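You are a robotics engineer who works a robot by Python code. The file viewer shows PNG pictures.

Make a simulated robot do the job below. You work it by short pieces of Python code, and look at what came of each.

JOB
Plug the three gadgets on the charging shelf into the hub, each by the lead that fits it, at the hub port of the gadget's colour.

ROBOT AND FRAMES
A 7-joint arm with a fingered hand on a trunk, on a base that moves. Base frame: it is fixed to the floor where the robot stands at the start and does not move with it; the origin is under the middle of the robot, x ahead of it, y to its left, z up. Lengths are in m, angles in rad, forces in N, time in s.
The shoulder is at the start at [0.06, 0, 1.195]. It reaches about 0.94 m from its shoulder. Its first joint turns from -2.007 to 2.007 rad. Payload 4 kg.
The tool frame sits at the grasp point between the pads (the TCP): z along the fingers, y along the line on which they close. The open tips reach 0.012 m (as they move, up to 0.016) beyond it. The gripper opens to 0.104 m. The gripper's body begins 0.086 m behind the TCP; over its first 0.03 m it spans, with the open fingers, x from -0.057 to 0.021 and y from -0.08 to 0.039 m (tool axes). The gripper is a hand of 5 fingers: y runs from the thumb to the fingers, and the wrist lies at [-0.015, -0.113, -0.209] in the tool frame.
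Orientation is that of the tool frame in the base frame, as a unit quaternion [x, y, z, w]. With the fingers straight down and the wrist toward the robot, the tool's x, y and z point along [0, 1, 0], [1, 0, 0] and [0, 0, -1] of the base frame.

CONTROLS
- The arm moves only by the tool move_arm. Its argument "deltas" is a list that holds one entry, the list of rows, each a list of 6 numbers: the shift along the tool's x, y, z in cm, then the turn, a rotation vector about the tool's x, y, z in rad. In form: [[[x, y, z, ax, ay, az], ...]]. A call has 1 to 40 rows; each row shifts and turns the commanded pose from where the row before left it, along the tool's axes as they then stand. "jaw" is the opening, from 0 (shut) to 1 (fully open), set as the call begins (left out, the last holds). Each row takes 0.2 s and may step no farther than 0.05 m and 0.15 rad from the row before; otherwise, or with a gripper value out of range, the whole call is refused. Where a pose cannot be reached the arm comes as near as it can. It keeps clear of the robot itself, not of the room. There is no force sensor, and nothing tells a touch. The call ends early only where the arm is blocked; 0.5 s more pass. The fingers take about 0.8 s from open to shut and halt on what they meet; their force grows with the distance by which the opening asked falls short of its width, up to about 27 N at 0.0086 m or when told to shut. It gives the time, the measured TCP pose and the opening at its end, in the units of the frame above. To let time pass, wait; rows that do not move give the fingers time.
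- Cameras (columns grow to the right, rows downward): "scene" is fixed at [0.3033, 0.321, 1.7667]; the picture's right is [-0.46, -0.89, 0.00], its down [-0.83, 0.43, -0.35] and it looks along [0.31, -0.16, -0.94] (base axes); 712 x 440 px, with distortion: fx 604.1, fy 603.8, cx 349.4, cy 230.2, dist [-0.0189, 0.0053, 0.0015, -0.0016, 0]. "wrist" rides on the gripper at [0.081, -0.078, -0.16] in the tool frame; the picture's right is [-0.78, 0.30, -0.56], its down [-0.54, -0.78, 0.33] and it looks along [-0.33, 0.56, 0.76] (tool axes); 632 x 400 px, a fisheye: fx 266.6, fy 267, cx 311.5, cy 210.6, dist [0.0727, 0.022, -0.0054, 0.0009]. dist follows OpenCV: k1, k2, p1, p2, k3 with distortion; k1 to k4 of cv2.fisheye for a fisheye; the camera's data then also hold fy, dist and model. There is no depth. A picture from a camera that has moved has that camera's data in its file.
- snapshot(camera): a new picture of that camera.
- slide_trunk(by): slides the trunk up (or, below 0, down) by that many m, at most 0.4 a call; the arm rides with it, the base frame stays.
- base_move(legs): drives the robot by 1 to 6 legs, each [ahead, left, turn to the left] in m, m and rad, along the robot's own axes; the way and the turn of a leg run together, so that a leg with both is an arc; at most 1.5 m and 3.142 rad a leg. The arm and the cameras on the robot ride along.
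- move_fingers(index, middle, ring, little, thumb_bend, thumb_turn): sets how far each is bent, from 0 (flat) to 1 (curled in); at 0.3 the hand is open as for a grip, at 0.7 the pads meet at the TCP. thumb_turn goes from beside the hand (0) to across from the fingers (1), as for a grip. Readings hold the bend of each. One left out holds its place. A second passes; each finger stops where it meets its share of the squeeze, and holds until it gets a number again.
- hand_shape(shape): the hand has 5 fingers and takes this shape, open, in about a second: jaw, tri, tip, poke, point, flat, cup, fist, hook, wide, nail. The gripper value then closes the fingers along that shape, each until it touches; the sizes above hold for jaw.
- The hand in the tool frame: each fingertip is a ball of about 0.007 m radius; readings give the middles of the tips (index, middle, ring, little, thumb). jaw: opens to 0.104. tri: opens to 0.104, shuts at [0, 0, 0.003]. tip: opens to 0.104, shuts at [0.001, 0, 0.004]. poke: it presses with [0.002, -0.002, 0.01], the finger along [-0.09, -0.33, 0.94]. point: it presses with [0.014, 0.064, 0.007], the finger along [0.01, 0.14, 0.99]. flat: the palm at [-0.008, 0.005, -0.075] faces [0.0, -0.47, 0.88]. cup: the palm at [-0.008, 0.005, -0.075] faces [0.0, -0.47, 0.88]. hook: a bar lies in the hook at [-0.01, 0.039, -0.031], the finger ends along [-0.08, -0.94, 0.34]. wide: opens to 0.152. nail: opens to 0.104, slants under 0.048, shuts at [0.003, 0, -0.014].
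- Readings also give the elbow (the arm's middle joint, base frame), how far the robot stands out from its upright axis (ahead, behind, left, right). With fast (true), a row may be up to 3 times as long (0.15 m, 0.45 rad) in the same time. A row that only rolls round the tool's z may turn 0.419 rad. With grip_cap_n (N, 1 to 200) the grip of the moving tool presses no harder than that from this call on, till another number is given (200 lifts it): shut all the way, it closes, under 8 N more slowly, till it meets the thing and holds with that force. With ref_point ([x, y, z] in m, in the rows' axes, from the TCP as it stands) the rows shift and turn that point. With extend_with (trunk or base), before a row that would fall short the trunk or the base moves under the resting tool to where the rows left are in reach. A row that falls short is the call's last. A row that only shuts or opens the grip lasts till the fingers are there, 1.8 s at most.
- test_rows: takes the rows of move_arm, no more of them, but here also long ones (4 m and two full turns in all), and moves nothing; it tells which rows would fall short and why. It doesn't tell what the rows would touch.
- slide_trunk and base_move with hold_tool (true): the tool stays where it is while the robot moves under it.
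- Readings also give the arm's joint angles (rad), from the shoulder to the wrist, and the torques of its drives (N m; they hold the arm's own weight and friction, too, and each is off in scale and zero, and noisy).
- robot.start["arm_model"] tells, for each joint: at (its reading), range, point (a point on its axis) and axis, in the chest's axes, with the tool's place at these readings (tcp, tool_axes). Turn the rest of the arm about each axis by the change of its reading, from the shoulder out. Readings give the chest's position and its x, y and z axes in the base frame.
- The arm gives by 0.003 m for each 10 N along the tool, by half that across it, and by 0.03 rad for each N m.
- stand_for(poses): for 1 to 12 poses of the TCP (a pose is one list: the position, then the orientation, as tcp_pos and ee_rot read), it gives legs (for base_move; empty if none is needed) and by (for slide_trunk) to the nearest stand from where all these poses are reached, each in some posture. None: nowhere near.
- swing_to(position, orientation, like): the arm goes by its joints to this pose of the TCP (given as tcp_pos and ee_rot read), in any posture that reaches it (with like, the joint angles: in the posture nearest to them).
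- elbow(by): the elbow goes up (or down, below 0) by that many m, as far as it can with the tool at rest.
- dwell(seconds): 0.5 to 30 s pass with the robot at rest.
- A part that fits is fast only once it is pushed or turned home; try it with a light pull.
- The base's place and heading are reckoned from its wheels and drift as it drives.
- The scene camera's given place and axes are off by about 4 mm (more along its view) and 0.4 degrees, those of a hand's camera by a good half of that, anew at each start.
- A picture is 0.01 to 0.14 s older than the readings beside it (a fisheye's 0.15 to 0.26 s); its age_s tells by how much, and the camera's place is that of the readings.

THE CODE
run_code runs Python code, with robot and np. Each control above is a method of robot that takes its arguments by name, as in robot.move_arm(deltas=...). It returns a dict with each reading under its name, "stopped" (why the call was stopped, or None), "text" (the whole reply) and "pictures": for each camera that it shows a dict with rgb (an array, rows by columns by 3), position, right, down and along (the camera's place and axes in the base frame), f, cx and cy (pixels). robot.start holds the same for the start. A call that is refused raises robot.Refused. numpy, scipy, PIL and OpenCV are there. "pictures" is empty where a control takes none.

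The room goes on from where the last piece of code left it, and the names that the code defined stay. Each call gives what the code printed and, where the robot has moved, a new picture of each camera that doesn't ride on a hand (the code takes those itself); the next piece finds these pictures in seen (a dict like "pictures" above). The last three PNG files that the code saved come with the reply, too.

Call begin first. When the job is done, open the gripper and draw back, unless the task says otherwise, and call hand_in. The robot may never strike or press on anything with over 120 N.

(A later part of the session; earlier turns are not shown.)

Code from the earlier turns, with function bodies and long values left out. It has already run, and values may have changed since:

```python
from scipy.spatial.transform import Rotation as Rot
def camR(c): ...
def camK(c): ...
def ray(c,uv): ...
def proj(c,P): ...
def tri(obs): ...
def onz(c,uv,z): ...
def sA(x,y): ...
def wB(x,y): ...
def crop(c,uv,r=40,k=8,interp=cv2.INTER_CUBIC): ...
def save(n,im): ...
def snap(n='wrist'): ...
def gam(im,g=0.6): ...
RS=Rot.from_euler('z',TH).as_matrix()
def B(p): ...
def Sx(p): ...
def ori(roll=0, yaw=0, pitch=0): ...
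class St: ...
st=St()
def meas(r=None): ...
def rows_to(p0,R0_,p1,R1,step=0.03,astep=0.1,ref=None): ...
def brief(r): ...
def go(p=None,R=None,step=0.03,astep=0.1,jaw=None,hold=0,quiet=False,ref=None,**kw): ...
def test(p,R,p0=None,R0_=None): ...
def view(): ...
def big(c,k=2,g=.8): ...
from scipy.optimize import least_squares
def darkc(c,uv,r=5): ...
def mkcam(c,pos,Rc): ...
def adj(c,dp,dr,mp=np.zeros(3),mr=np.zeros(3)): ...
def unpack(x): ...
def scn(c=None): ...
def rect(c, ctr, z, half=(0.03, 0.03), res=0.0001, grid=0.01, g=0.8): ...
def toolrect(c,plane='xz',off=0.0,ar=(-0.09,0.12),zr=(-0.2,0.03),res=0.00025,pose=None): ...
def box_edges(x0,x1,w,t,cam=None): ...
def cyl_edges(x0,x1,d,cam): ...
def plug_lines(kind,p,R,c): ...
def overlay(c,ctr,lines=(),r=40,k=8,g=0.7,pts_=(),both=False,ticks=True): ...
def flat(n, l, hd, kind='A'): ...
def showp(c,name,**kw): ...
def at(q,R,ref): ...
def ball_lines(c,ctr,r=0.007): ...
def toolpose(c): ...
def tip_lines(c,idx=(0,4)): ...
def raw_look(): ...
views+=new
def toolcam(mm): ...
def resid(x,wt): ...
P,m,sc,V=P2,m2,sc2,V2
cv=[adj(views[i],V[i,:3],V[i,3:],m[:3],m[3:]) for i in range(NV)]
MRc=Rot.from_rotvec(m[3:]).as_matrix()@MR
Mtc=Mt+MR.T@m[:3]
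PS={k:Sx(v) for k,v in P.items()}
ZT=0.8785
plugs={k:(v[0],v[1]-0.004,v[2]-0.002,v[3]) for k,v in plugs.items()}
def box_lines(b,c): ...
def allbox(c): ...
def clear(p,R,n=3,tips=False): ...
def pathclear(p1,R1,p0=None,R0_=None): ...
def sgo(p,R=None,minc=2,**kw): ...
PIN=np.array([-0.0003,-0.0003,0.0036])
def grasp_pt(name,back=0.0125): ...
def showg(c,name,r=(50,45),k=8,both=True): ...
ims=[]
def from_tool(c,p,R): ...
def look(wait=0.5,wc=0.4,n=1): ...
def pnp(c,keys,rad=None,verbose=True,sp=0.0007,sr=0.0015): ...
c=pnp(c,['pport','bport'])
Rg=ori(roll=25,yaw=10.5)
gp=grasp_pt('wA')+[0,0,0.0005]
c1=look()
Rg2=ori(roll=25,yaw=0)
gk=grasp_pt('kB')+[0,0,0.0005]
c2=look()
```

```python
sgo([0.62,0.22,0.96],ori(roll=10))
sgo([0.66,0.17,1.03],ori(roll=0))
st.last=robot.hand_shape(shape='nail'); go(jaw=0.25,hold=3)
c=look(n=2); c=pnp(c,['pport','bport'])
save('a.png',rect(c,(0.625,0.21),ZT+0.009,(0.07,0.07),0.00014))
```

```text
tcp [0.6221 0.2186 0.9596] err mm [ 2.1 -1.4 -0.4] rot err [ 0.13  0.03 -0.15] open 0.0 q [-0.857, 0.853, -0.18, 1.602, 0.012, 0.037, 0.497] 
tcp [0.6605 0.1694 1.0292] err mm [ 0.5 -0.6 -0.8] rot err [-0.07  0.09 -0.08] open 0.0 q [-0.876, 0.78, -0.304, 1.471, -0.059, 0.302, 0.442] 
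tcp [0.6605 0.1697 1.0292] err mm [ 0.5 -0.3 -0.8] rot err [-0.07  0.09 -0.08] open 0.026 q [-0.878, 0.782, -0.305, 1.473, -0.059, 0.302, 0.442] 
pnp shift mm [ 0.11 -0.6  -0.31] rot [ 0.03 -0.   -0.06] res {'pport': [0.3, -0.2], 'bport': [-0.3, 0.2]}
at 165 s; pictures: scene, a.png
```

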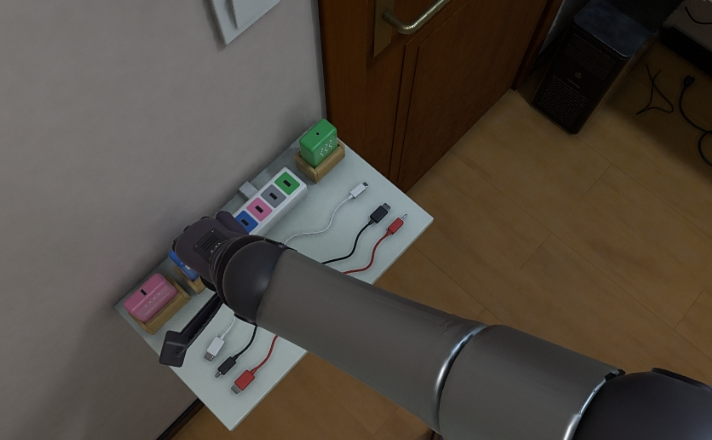

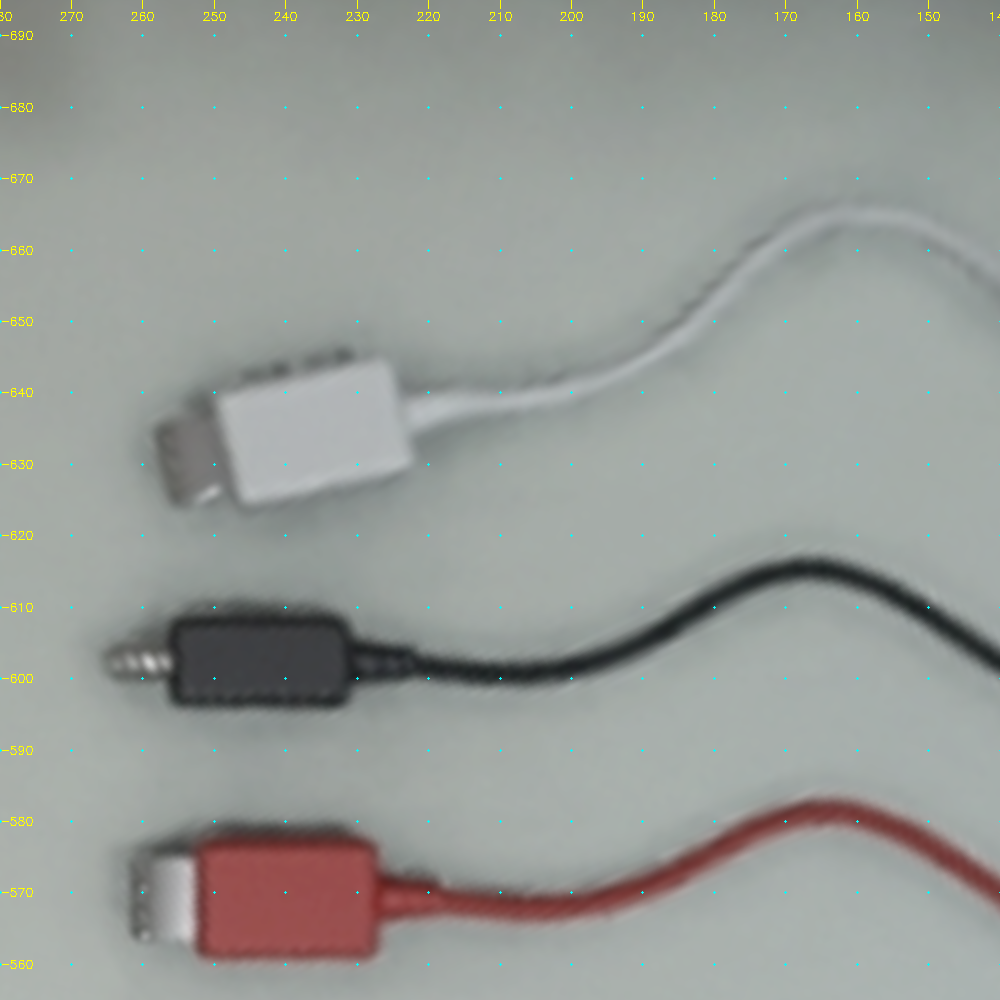

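```python
plugs['wA']=('A',0.6315,0.2477,103)
st.last=robot.hand_shape(shape='poke'); it=np.array(st.last['fingertips'][0]); print(it)
Rp=ori(pitch=35); q=grasp_pt('wA',0.016); q[2]=ZT+0.009+0.007
sgo(at(q+[0,0,0.05],Rp,it),Rp)
go(at(q+[0,0,0.006],Rp,it),Rp,step=0.015)
for dz in (0.004,0.002,0.001,0.0,-0.001):
    r=go(at(q+[0,0,dz],Rp,it),Rp,quiet=True); print(dz,np.round(Sx(meas()[0]-st.p)*1000,1),r['joint torques'],r['fingertips'][0])
c1=look()
go(at(q+[0.016,0.012,-0.001],Rp,it),Rp,step=0.004)
c2=look()
save('a.png',np.vstack([showg(c1,'wA',k=7),showg(c2,'wA',k=7)]))
```

```text
[0.0023 0.0027 0.0044]
tcp [0.6314 0.2312 0.947 ] err mm [1.  1.4 0.4] rot err [ 0.18  0.26 -0.12] open 0.0002 q [-1.646, 1.428, -0.988, 1.735, 0.555, -0.428, 0.794] 
tcp [0.6299 0.2303 0.9022] err mm [-0.5  0.5 -0.4] rot err [ 0.15  0.24 -0.03] open 0.0002 q [-1.639, 1.545, -0.963, 1.674, 0.656, -0.443, 0.787] 
0.004 [-0.  -0.9  0.1] [0.36, -16.44, -7.64, -0.37, 0.44, -0.87, -0.12] [0.0022, -0.0007, 0.0024]
0.002 [ 1.   0.9 -0.3] [0.05, -16.54, -7.4, -0.15, 0.46, -0.84, -0.08] [0.0022, -0.0007, 0.0024]
0.001 [0.6 0.8 0.3] [0.48, -16.43, -7.38, -0.33, 0.45, -0.79, -0.12] [0.0022, -0.0007, 0.0024]
0.0 [0.1 0.4 0.8] [-0.11, -16.04, -6.85, 0.5, 0.38, -0.78, -0.07] [0.0022, -0.0007, 0.0024]
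-0.001 [-1.3 -0.1  0.2] [0.33, -15.2, -6.54, 0.12, 0.21, -0.45, -0.13] [0.0022, 0.0018, 0.0037]
tcp [0.6446 0.2412 0.8967] err mm [-1.8 -0.6  1.1] rot err [ 0.11  0.35 -0.14] open 0.0002 q [-1.618, 1.58, -0.983, 1.595, 0.698, -0.393, 0.757]
at 176 s; pictures: scene, a.png
```

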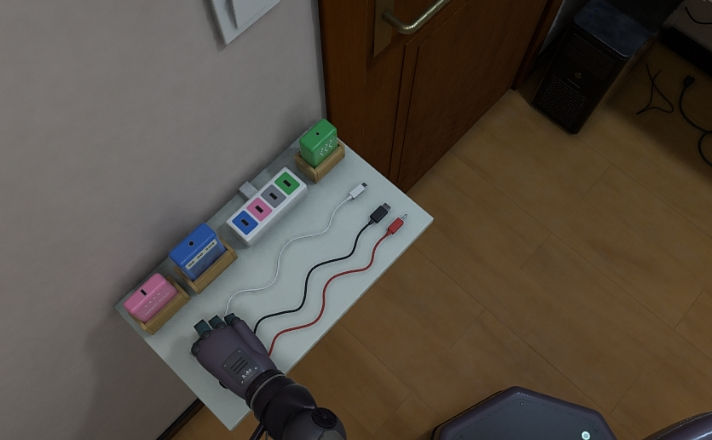

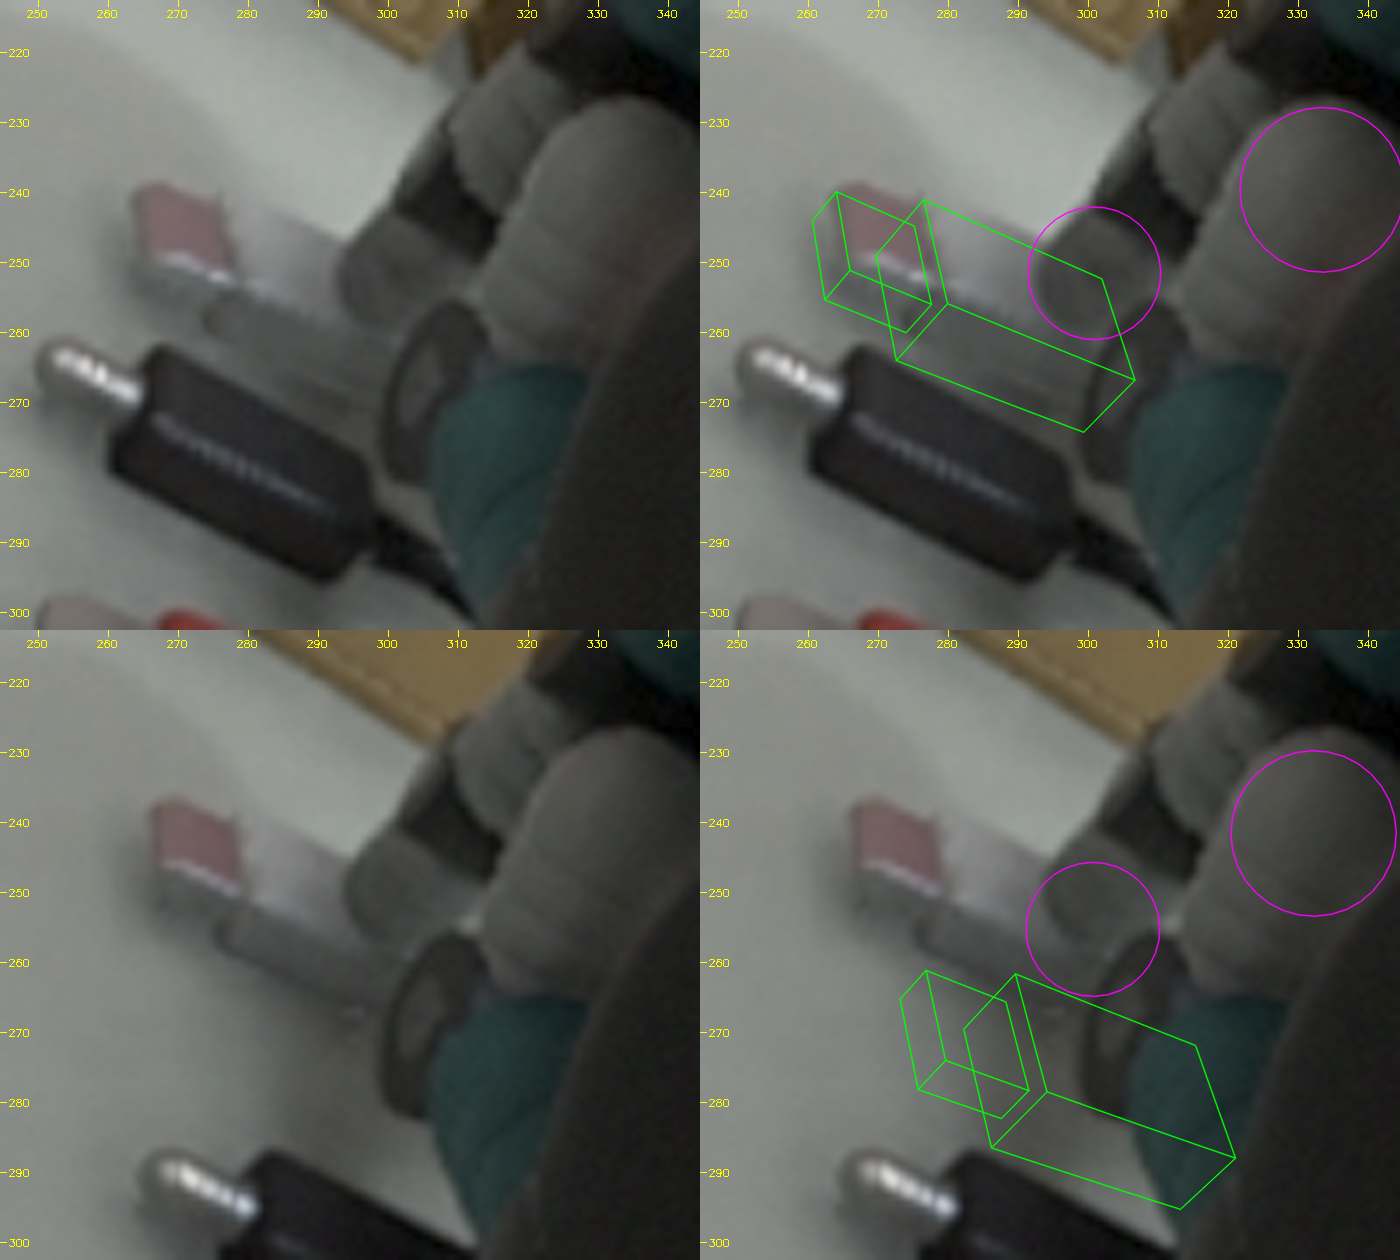

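```python
go(at([0.652,0.287,q[2]-0.001],Rp,it),Rp,step=0.005)
c1=look()
go(at([0.652,0.287,q[2]+0.01],Rp,it),Rp,step=0.004)
go(at([0.645,0.26,q[2]+0.04],Rp,it),Rp,step=0.02)
c2=look()
save('a.png',showg(c1,'wA',k=7,both=False))
save('b.png',rect(c2,(0.65,0.28),ZT+0.009,(0.04,0.05),0.0001))
```

```text
tcp [0.6482 0.2835 0.8963] err mm [ 0.9 -1.2  0.7] rot err [ 0.02  0.28 -0.17] open 0.0002 q [-1.688, 1.656, -1.075, 1.494, 0.867, -0.243, 0.691] 
tcp [0.6475 0.284  0.9072] err mm [ 0.2 -0.7  0.6] rot err [0.06 0.35 0.01] open 0.0002 q [-1.686, 1.621, -1.068, 1.508, 0.84, -0.248, 0.686] 
tcp [0.6418 0.2569 0.9353] err mm [ 1.5 -0.8 -1.3] rot err [0.01 0.18 0.09] open 0.0002 q [-1.653, 1.477, -0.998, 1.635, 0.682, -0.353, 0.703]
at 182 s; pictures: scene, a.png, b.png
```

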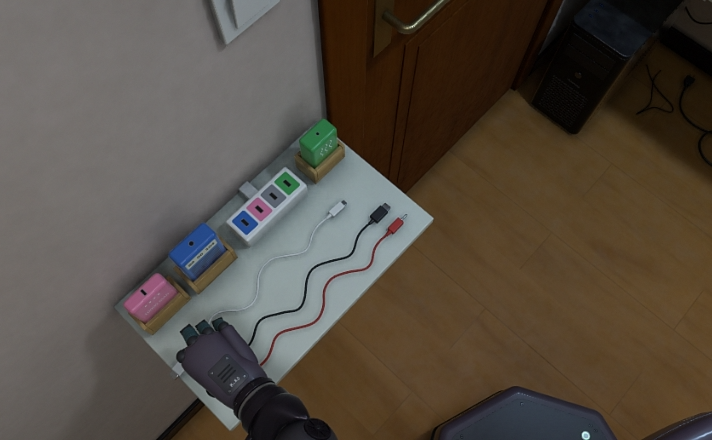

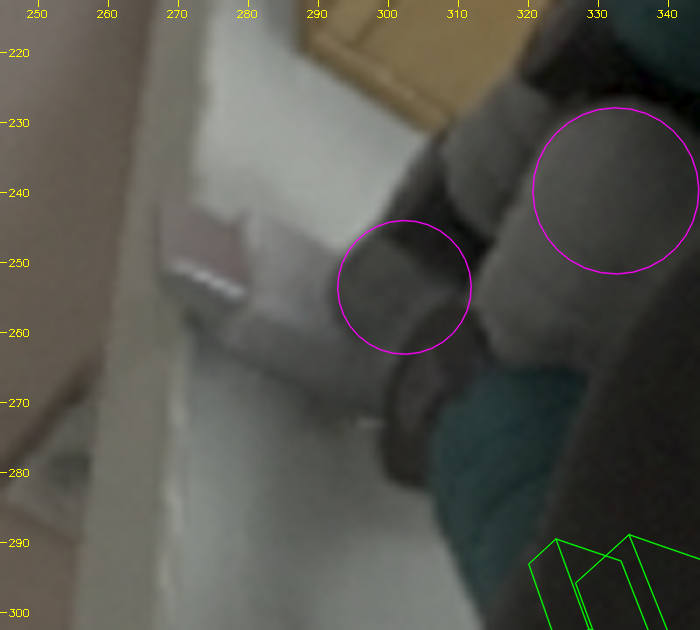

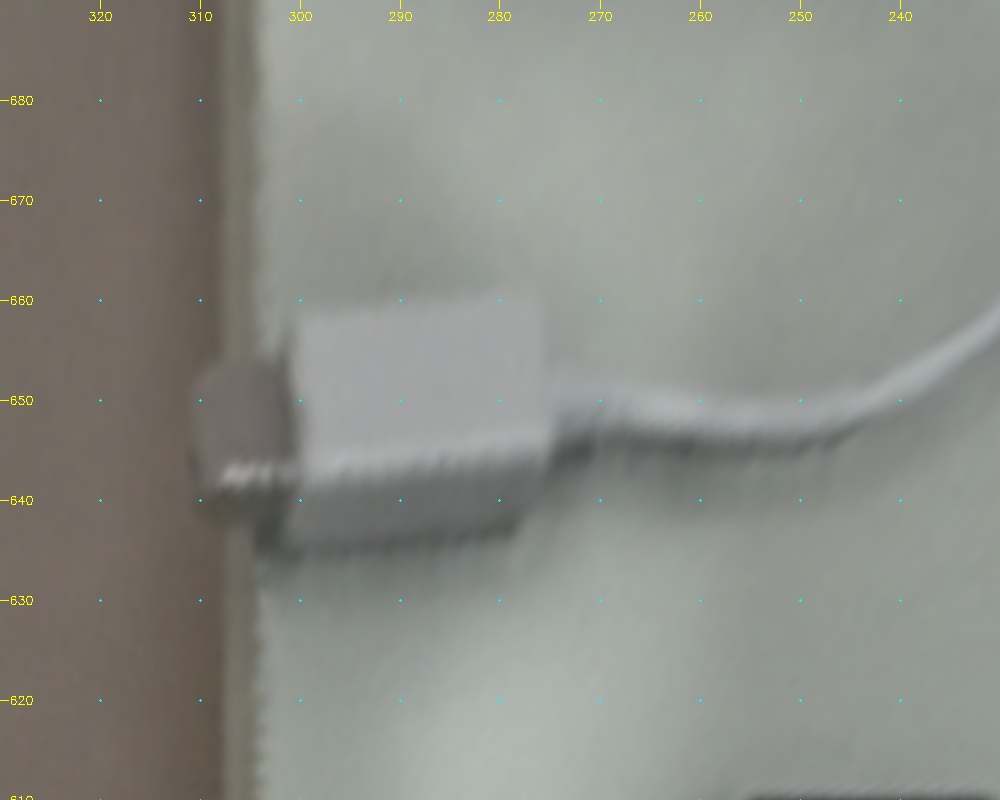

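```python
go(at([0.6525,0.2805,q[2]+0.012],Rp,it),Rp,step=0.015)
go(at([0.6525,0.2805,q[2]-0.0008],Rp,it),Rp,step=0.004)
c1=look()
go(at([0.6525,0.300,q[2]-0.0008],Rp,it),Rp,step=0.003)
c2=look()
go(at([0.6525,0.300,q[2]+0.012],Rp,it),Rp,step=0.002)
c3=look()
go(at([0.645,0.28,q[2]+0.04],Rp,it),Rp,step=0.02)
c4=look()
save('a.png',np.hstack([overlay(c,(290,258),r=45,k=5) for c in (c1,c2,c3)]))
save('b.png',rect(c4,(0.65,0.29),ZT+0.009,(0.04,0.05),0.0001))
```

```text
tcp [0.6487 0.2785 0.9067] err mm [ 0.9  0.3 -1.9] rot err [-0.02  0.29 -0.02] open 0.0002 q [-1.67, 1.595, -1.042, 1.527, 0.817, -0.278, 0.677] 
tcp [0.6492 0.2785 0.8975] err mm [1.4 0.3 1.7] rot err [0.01 0.18 0.09] open 0.0002 q [-1.672, 1.628, -1.045, 1.51, 0.848, -0.278, 0.677] 
tcp [0.648  0.2975 0.8967] err mm [ 0.2 -0.2  0.9] rot err [0.01 0.18 0.09] open 0.0002 q [-1.707, 1.677, -1.107, 1.463, 0.937, -0.197, 0.651] 
tcp [0.647  0.2982 0.908 ] err mm [-0.8  0.5 -0.6] rot err [0.13 0.27 0.03] open 0.0002 q [-1.705, 1.639, -1.098, 1.482, 0.908, -0.204, 0.644] 
tcp [0.6393 0.2776 0.9366] err mm [-0.9 -0.1  0. ] rot err [0.04 0.2  0.  ] open 0.0002 q [-1.684, 1.499, -1.026, 1.593, 0.768, -0.295, 0.649]
at 192 s; pictures: scene, a.png, b.png
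```

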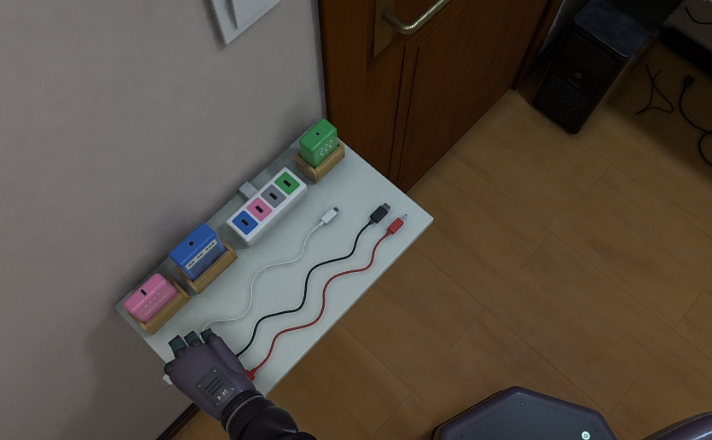

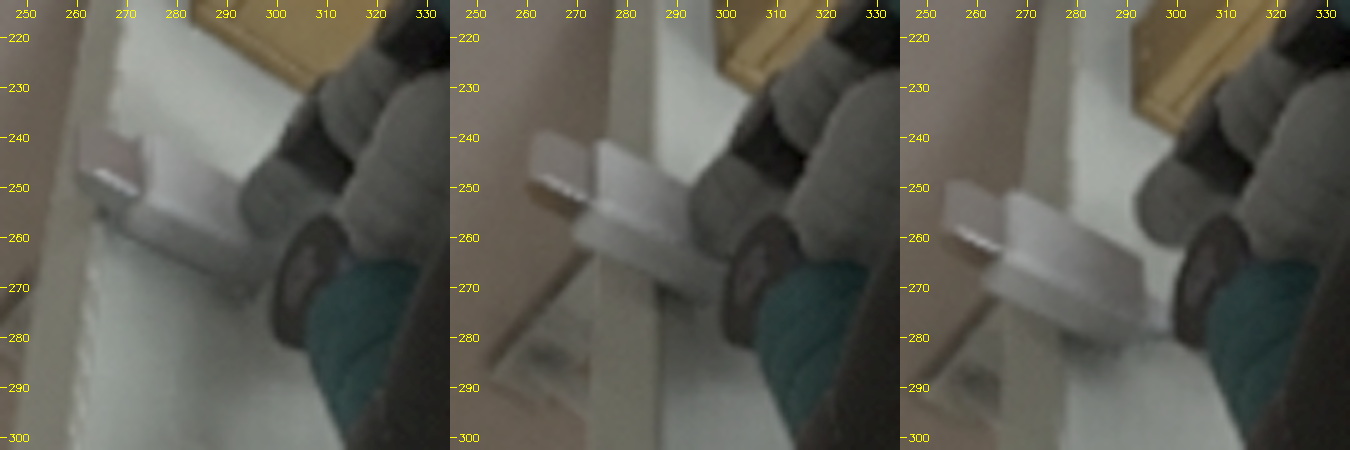

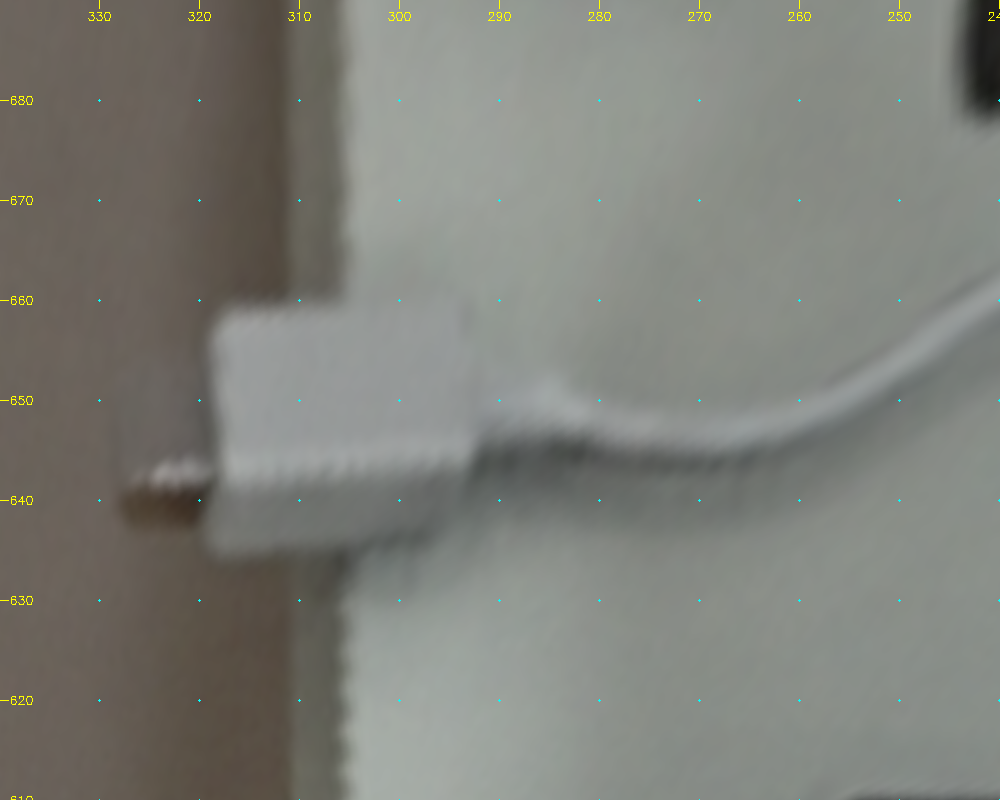

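```python
go(at([0.6525,0.2960,q[2]+0.012],Rp,it),Rp,step=0.015)
go(at([0.6525,0.2960,q[2]-0.0005],Rp,it),Rp,step=0.004)
go(at([0.6525,0.3005,q[2]-0.0005],Rp,it),Rp,step=0.002)
go(at([0.6525,0.3005,q[2]+0.012],Rp,it),Rp,step=0.002)
go(at([0.645,0.29,q[2]+0.06],Rp,it),Rp,step=0.02)
sgo([0.655,0.27,0.97],ori(roll=10))
st.last=robot.hand_shape(shape='tip'); go(jaw=0.28,hold=3)
c=look(n=2); c=pnp(c,['pport'])
plugs['wA']=('A',0.6505,0.322,94)
save('a.png',np.hstack([rect(c,(0.65,0.30),ZT+0.009,(0.035,0.035),0.0001),showp(c,'wA',r=35,k=10)]))
```

```text
tcp [0.648  0.2931 0.9087] err mm [ 0.3 -0.6  0.1] rot err [0.06 0.35 0.01] open 0.0002 q [-1.693, 1.621, -1.075, 1.492, 0.895, -0.227, 0.635] 
tcp [0.6478 0.2924 0.8961] err mm [ 0.  -1.3  0. ] rot err [0.04 0.2  0.  ] open 0.0002 q [-1.696, 1.658, -1.082, 1.475, 0.929, -0.223, 0.635] 
tcp [0.6479 0.2962 0.8963] err mm [ 0.2 -2.   0.2] rot err [-0.02  0.29 -0.02] open 0.0002 q [-1.703, 1.67, -1.096, 1.466, 0.948, -0.204, 0.63] 
tcp [0.6478 0.2988 0.9091] err mm [0.  0.6 0.5] rot err [-0.02  0.29 -0.02] open 0.0002 q [-1.703, 1.634, -1.091, 1.482, 0.922, -0.208, 0.623] 
tcp [0.6413 0.2874 0.9554] err mm [ 1.  -0.3 -1.2] rot err [0.06 0.35 0.01] open 0.0002 q [-1.696, 1.459, -1.044, 1.592, 0.78, -0.258, 0.607] 
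tcp [0.6564 0.2699 0.9696] err mm [ 1.4 -0.1 -0.4] rot err [-0.29  0.02 -0.25] open 0.0002 q [-0.986, 0.951, -0.305, 1.384, 0.225, 0.19, 0.407] 
tcp [0.6565 0.2696 0.9694] err mm [ 1.5 -0.4 -0.6] rot err [-0.22 -0.05 -0.41] open 0.0256 q [-0.984, 0.951, -0.304, 1.384, 0.225, 0.188, 0.405] 
pnp shift mm [ 2.22  8.27 -1.81] rot [-0.01  0.04  0.18] res {'pport': [-0.8, -0.5]}
at 203 s; pictures: scene, a.png
```

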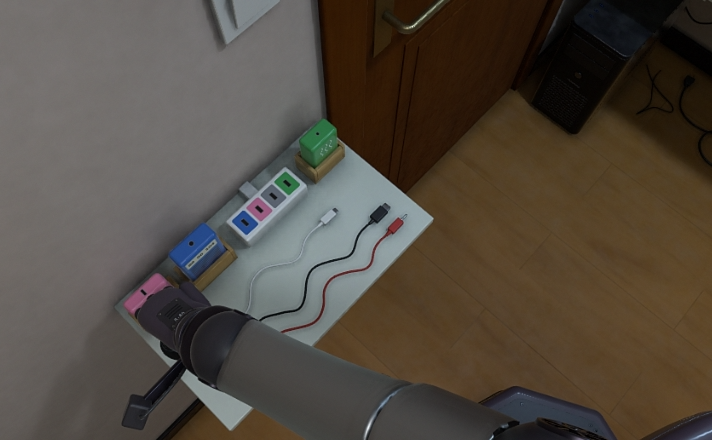

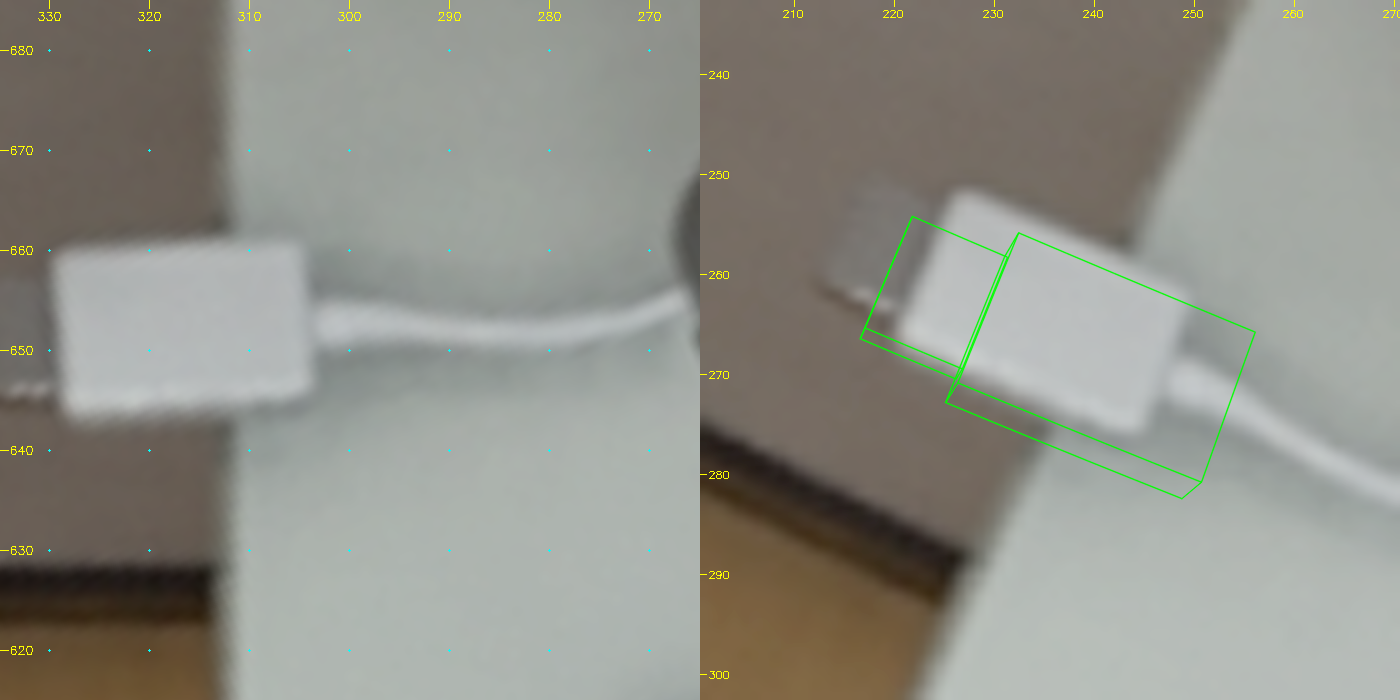

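```python
BIAS=np.array([0.0006,0.0002,0.0004])
plugs['wA']=('A',0.6502,0.3207,94)
Rg=ori(roll=25,yaw=4); gp=grasp_pt('wA',0.011); gp[2]=ZT+0.0045
print(clear(at(gp,Rg,PIN),Rg,5))
sgo(at(gp+BIAS+[0,0,0.04],Rg,PIN),Rg)
sgo(at(gp+BIAS+[0,0,0.012],Rg,PIN),Rg,step=0.01)
c1=look()
for dz in (0.006,0.003,0.0):
    r=go(at(gp+BIAS+[0,0,dz],Rg,PIN),Rg,quiet=True); print(dz,np.round(Sx(meas()[0]-st.p)*1000,1),r['joint torques'],r['fingertips'][0],r['fingertips'][4])
c2=look()
save('a.png',np.vstack([showg(c1,'wA',k=7),showg(c2,'wA',k=7)]))
```

```text
[(9.0, 'idip', 'shelf'), (12.5, 'tip_', 'shelf'), (15.6, 'rpip', 'shelf'), (16.9, 'mpip', 'shelf'), (19.2, 'rdip', 'shelf')]
tcp [0.6519 0.3081 0.925 ] err mm [-0.1 -0.6 -1.8] rot err [-0.18 -0.04 -0.33] open 0.026 q [-0.621, 1.061, 0.208, 1.377, 0.178, -0.033, 0.22] 
tcp [0.6525 0.3072 0.8971] err mm [ 0.6 -1.5 -1.7] rot err [-0.16 -0.06 -0.23] open 0.026 q [-0.613, 1.129, 0.225, 1.349, 0.164, -0.072, 0.209] 
0.006 [1.4 1.3 0.4] [0.26, -20.42, 1.54, -5.95, -0.09, -0.83, -0.12] [0.0, 0.0206, 0.0039] [0.0003, -0.0228, 0.0031]
0.003 [-0.4 -1.2 -0.9] [0.29, -20.59, 1.64, -5.74, -0.15, -0.91, -0.1] [0.0, 0.0206, 0.0039] [0.0003, -0.0228, 0.0031]
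0.0 [ 0.9 -0.6 -0.3] [0.42, -19.96, 0.95, -5.49, -0.1, -0.84, -0.18] [0.0, 0.0206, 0.0039] [0.0009, -0.0221, 0.0031]
at 209 s; pictures: scene, a.png
```

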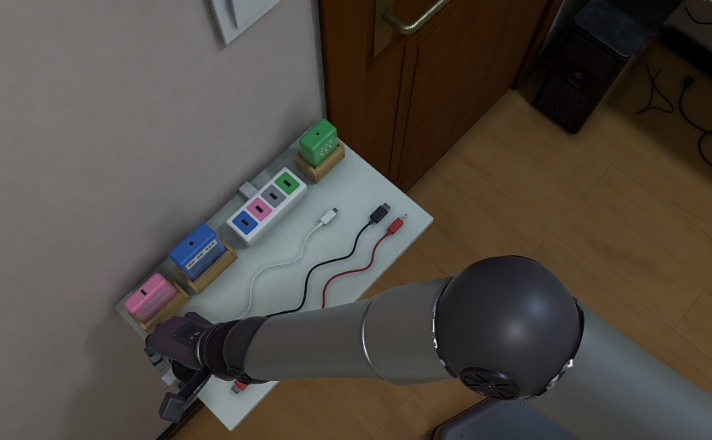

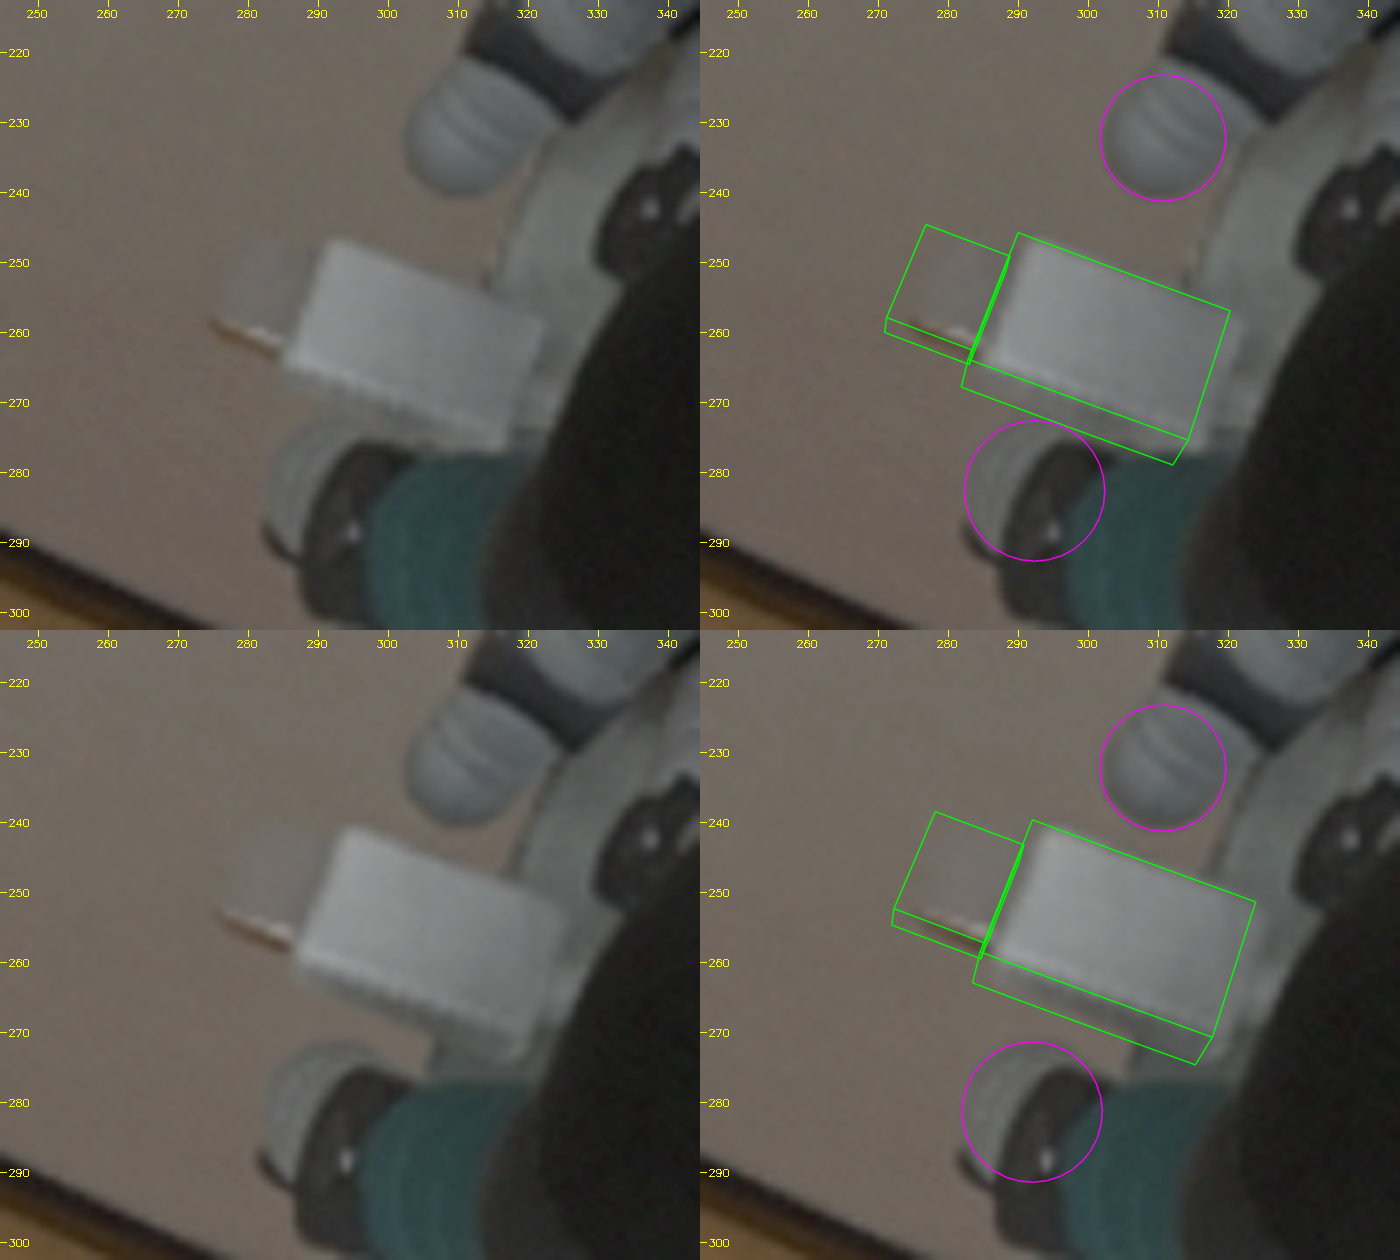

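```python
plugs['wA']=('A',0.6500,0.3194,94)
go(Sx(st.p)+[0.001,0.0,0.0003])
go(jaw=0.0,hold=6,grip_cap_n=4)
c1=look(); print(st.last['fingertips'])
go(jaw=0.0,hold=5,grip_cap_n=15)
c2=look(); print(st.last['fingertips'])
save('a.png',np.vstack([showg(c1,'wA',k=7),showg(c2,'wA',k=7)]))
```

```text
tcp [0.6537 0.3088 0.8881] err mm [0.8 0.1 1. ] rot err [-0.07  0.01 -0.22] open 0.0258 q [-0.611, 1.157, 0.229, 1.333, 0.159, -0.082, 0.206] 
tcp [0.6539 0.3086 0.8884] err mm [ 0.9 -0.1  1.3] rot err [-0.07  0.01 -0.22] open 0.0104 q [-0.609, 1.155, 0.23, 1.333, 0.159, -0.082, 0.206] 
[[0.0011, 0.0124, 0.0054], [-0.009, -0.0033, -0.0527], [-0.0251, -0.0059, -0.0597], [-0.0359, -0.008, -0.0667], [0.0001, -0.0171, 0.0036]]
tcp [0.6539 0.3087 0.8884] err mm [0.9 0.  1.3] rot err [-0.07  0.01 -0.22] open 0.0108 q [-0.611, 1.155, 0.23, 1.333, 0.159, -0.082, 0.206] 
[[0.0008, 0.0109, 0.0043], [-0.0087, -0.0016, -0.0582], [-0.025, -0.0041, -0.0667], [-0.0368, -0.0058, -0.0712], [-0.0001, -0.0165, 0.0033]]
at 214 s; pictures: scene, a.png
```

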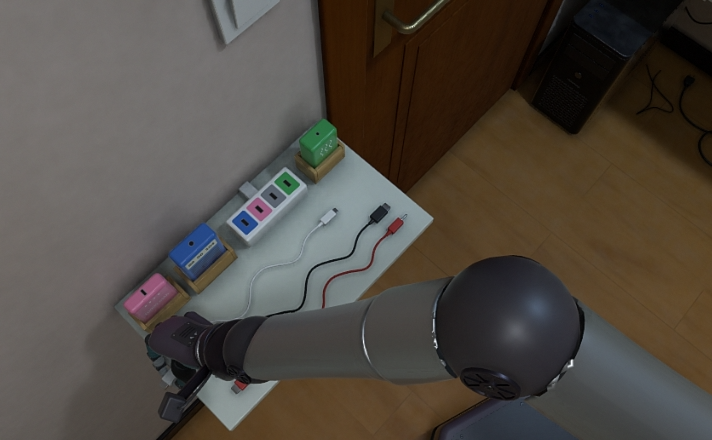

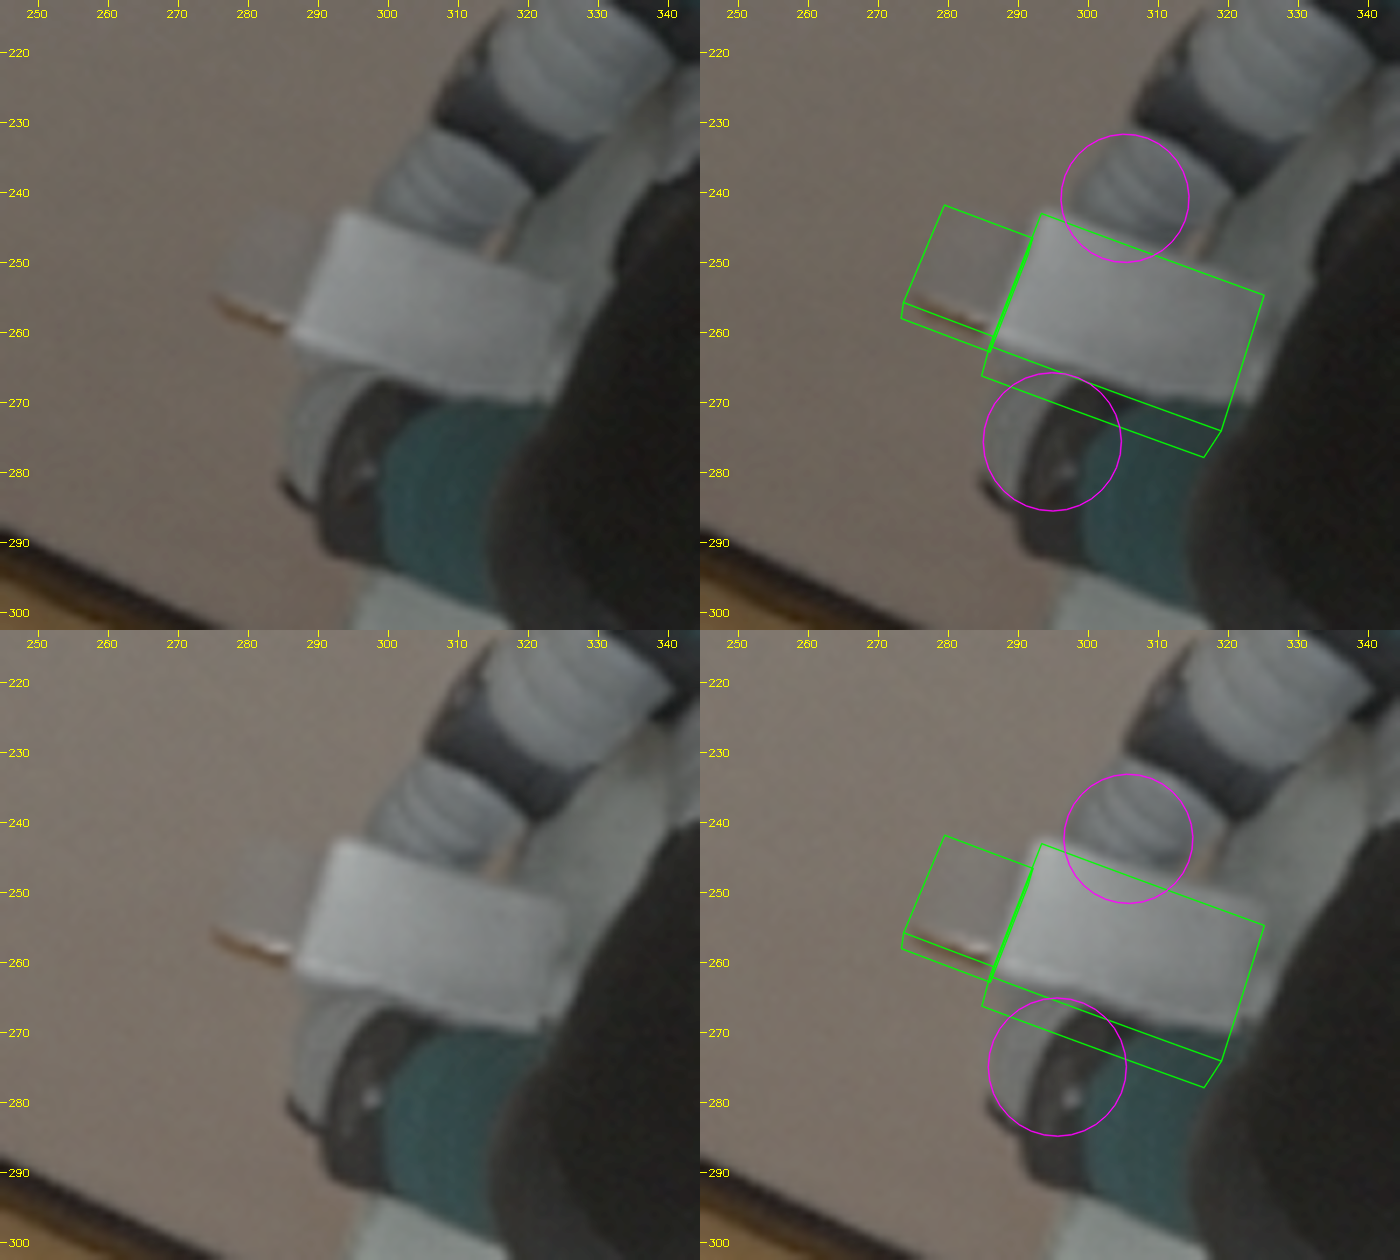

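```python
def inhand(c,p,R):
    tp,tR=toolpose(c); return tR.T@(p-tp),tR.T@R
def plug_in_tool(gamma,back=0.0097,ctr=(0.0005,-0.0025,0.004),yaw=0,roll=0):
    # gamma: angle from tool z toward +x ; returns front-face position and axes in tool frame
    g=np.radians(gamma); a=np.array([np.sin(g),0,np.cos(g)]); w=np.array([0,-1.,0]); R=np.stack([a,w,np.cross(a,w)],1)
    R=R@Rot.from_euler('zx',[yaw,roll],degrees=True).as_matrix()
    return np.array(ctr)+back*R[:,0],R
def held_lines(c,kind,ph):
    tp,tR=toolpose(c); return plug_lines(kind,tp+tR@ph[0],tR@ph[1],c)
ph0=inhand(c2,*flat(*plugs['wA'][1:],'A')); print(ph0, ph0[0]-0.0097*ph0[1][:,0])
go(jaw=0.0,hold=3,grip_cap_n=4)
p0=Sx(st.p); ims=[]
for dl,dz in [(0.002,0.0),(0.0025,-0.002),(0.0025,-0.004)]:
    r=go(p0+[0,dl,dz],step=0.001,quiet=True); print(np.round(Sx(meas()[0]-st.p)*1000,1),r['joint torques'],r['fingertips'][0],r['fingertips'][4])
    c=look(); ims.append(overlay(c,(298,258),held_lines(c,'A',ph0),r=(35,30),k=7))
save('a.png',np.hstack(ims))
```

```text
(array([ 0.008 , -0.003 ,  0.0087]), array([[ 0.9066, -0.0025,  0.422 ],
       [-0.0024, -1.    , -0.0007],
       [ 0.422 , -0.0004, -0.9066]])) [-0.0008 -0.003   0.0046]
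tcp [0.654  0.3086 0.8884] err mm [ 1.  -0.1  1.3] rot err [-0.07  0.01 -0.22] open 0.0127 q [-0.609, 1.155, 0.23, 1.333, 0.159, -0.082, 0.206] 
[ 0.6 -0.9 -0.5] [-0.34, -20.7, 1.35, -5.81, 0.07, -0.84, -0.01] [0.0011, 0.0127, 0.0045] [-0.0003, -0.0168, 0.0031]
[ 1.1 -0.4  1. ] [0.39, -20.44, 1.39, -5.75, -0.16, -0.7, -0.12] [0.0011, 0.0127, 0.0045] [-0.0003, -0.0168, 0.0031]
[0.5 0.6 1.1] [0.81, -19.65, 1.1, -4.72, -0.17, -0.69, -0.16] [0.0011, 0.0127, 0.0045] [0.001, -0.0159, 0.0032]
at 219 s; pictures: scene, a.png
```

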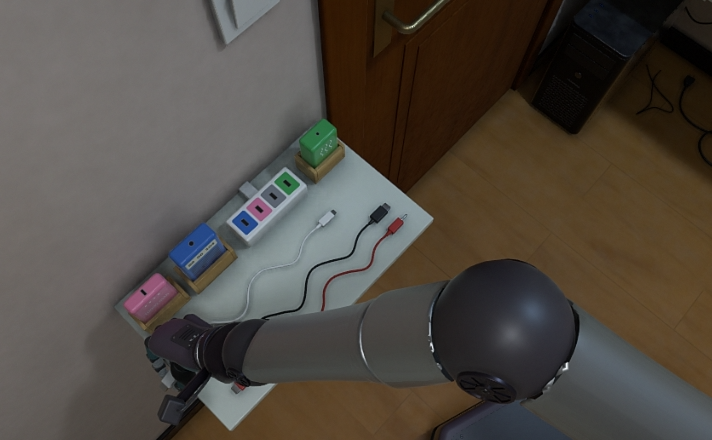

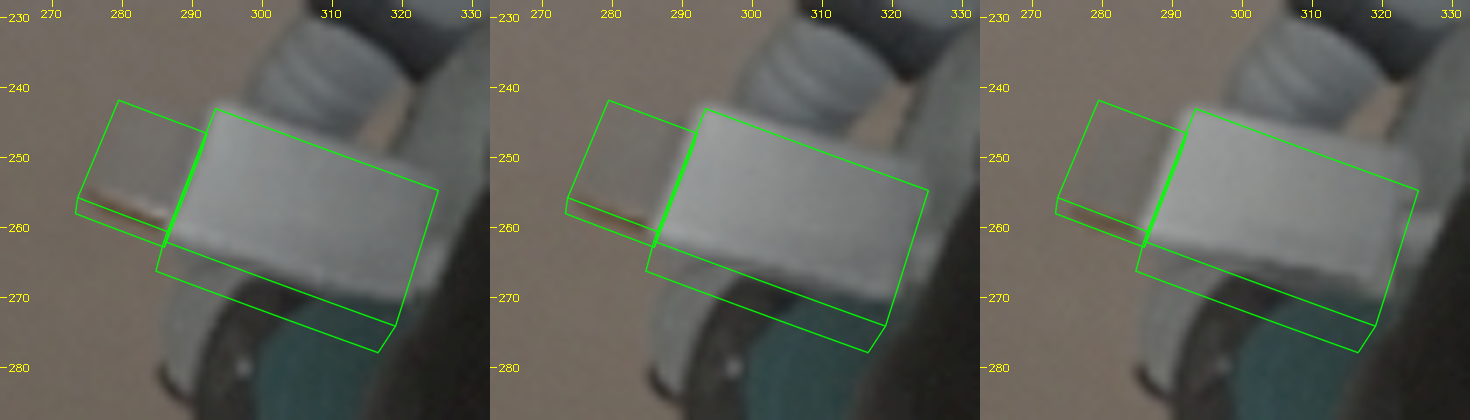

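```python
r=go(p0+[0,0.0025,-0.006],step=0.001,quiet=True); print(np.round(Sx(meas()[0]-st.p)*1000,1),r['joint torques'],r['fingertips'][0],r['fingertips'][4])
c1=look()
go(jaw=0.0,hold=3,grip_cap_n=14)
go(p0+[0,0.003,0.02],step=0.005)
go(p0+[0,-0.04,0.04],step=0.01)
c2=look(n=3); print(st.last['fingertips'])
cs=scn()
ims=[overlay(c2,(298,258),held_lines(c2,'A',plug_in_tool(g,ctr=(0.0,-0.0025,0.0045))),r=(35,30),k=7) for g in (45,35,25)]
save('a.png',np.vstack([np.hstack(ims),np.hstack([overlay(c1,(298,258),r=(35,30),k=7),overlay(c2,(298,258),r=(35,30),k=7),overlay(cs,st.p,r=(35,30),k=7)])]))
```

```text
[0.6 0.4 1. ] [-0.31, -19.92, 1.12, -5.74, 0.01, -0.77, -0.08] [0.0011, 0.0127, 0.0045] [0.001, -0.0159, 0.0032]
tcp [0.6532 0.3115 0.8819] err mm [0.2 0.3 0.8] rot err [-0.07  0.01 -0.22] open 0.0116 q [-0.618, 1.171, 0.227, 1.325, 0.161, -0.089, 0.208] 
tcp [0.6524 0.312  0.9061] err mm [-0.6  0.3 -1. ] rot err [-0.07  0.01 -0.22] open 0.0116 q [-0.628, 1.11, 0.211, 1.351, 0.176, -0.058, 0.216] 
tcp [0.6531 0.2707 0.9267] err mm [ 0.2  2.  -0.4] rot err [-0.07  0.01 -0.22] open 0.0111 q [-0.49, 1.047, 0.297, 1.44, 0.115, -0.054, 0.173] 
[[0.0005, 0.0107, 0.0045], [-0.008, -0.0022, -0.0579], [-0.0251, -0.0048, -0.0651], [-0.0367, -0.0052, -0.0698], [-0.0001, -0.0167, 0.0037]]
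at 226 s; pictures: scene, a.png
```

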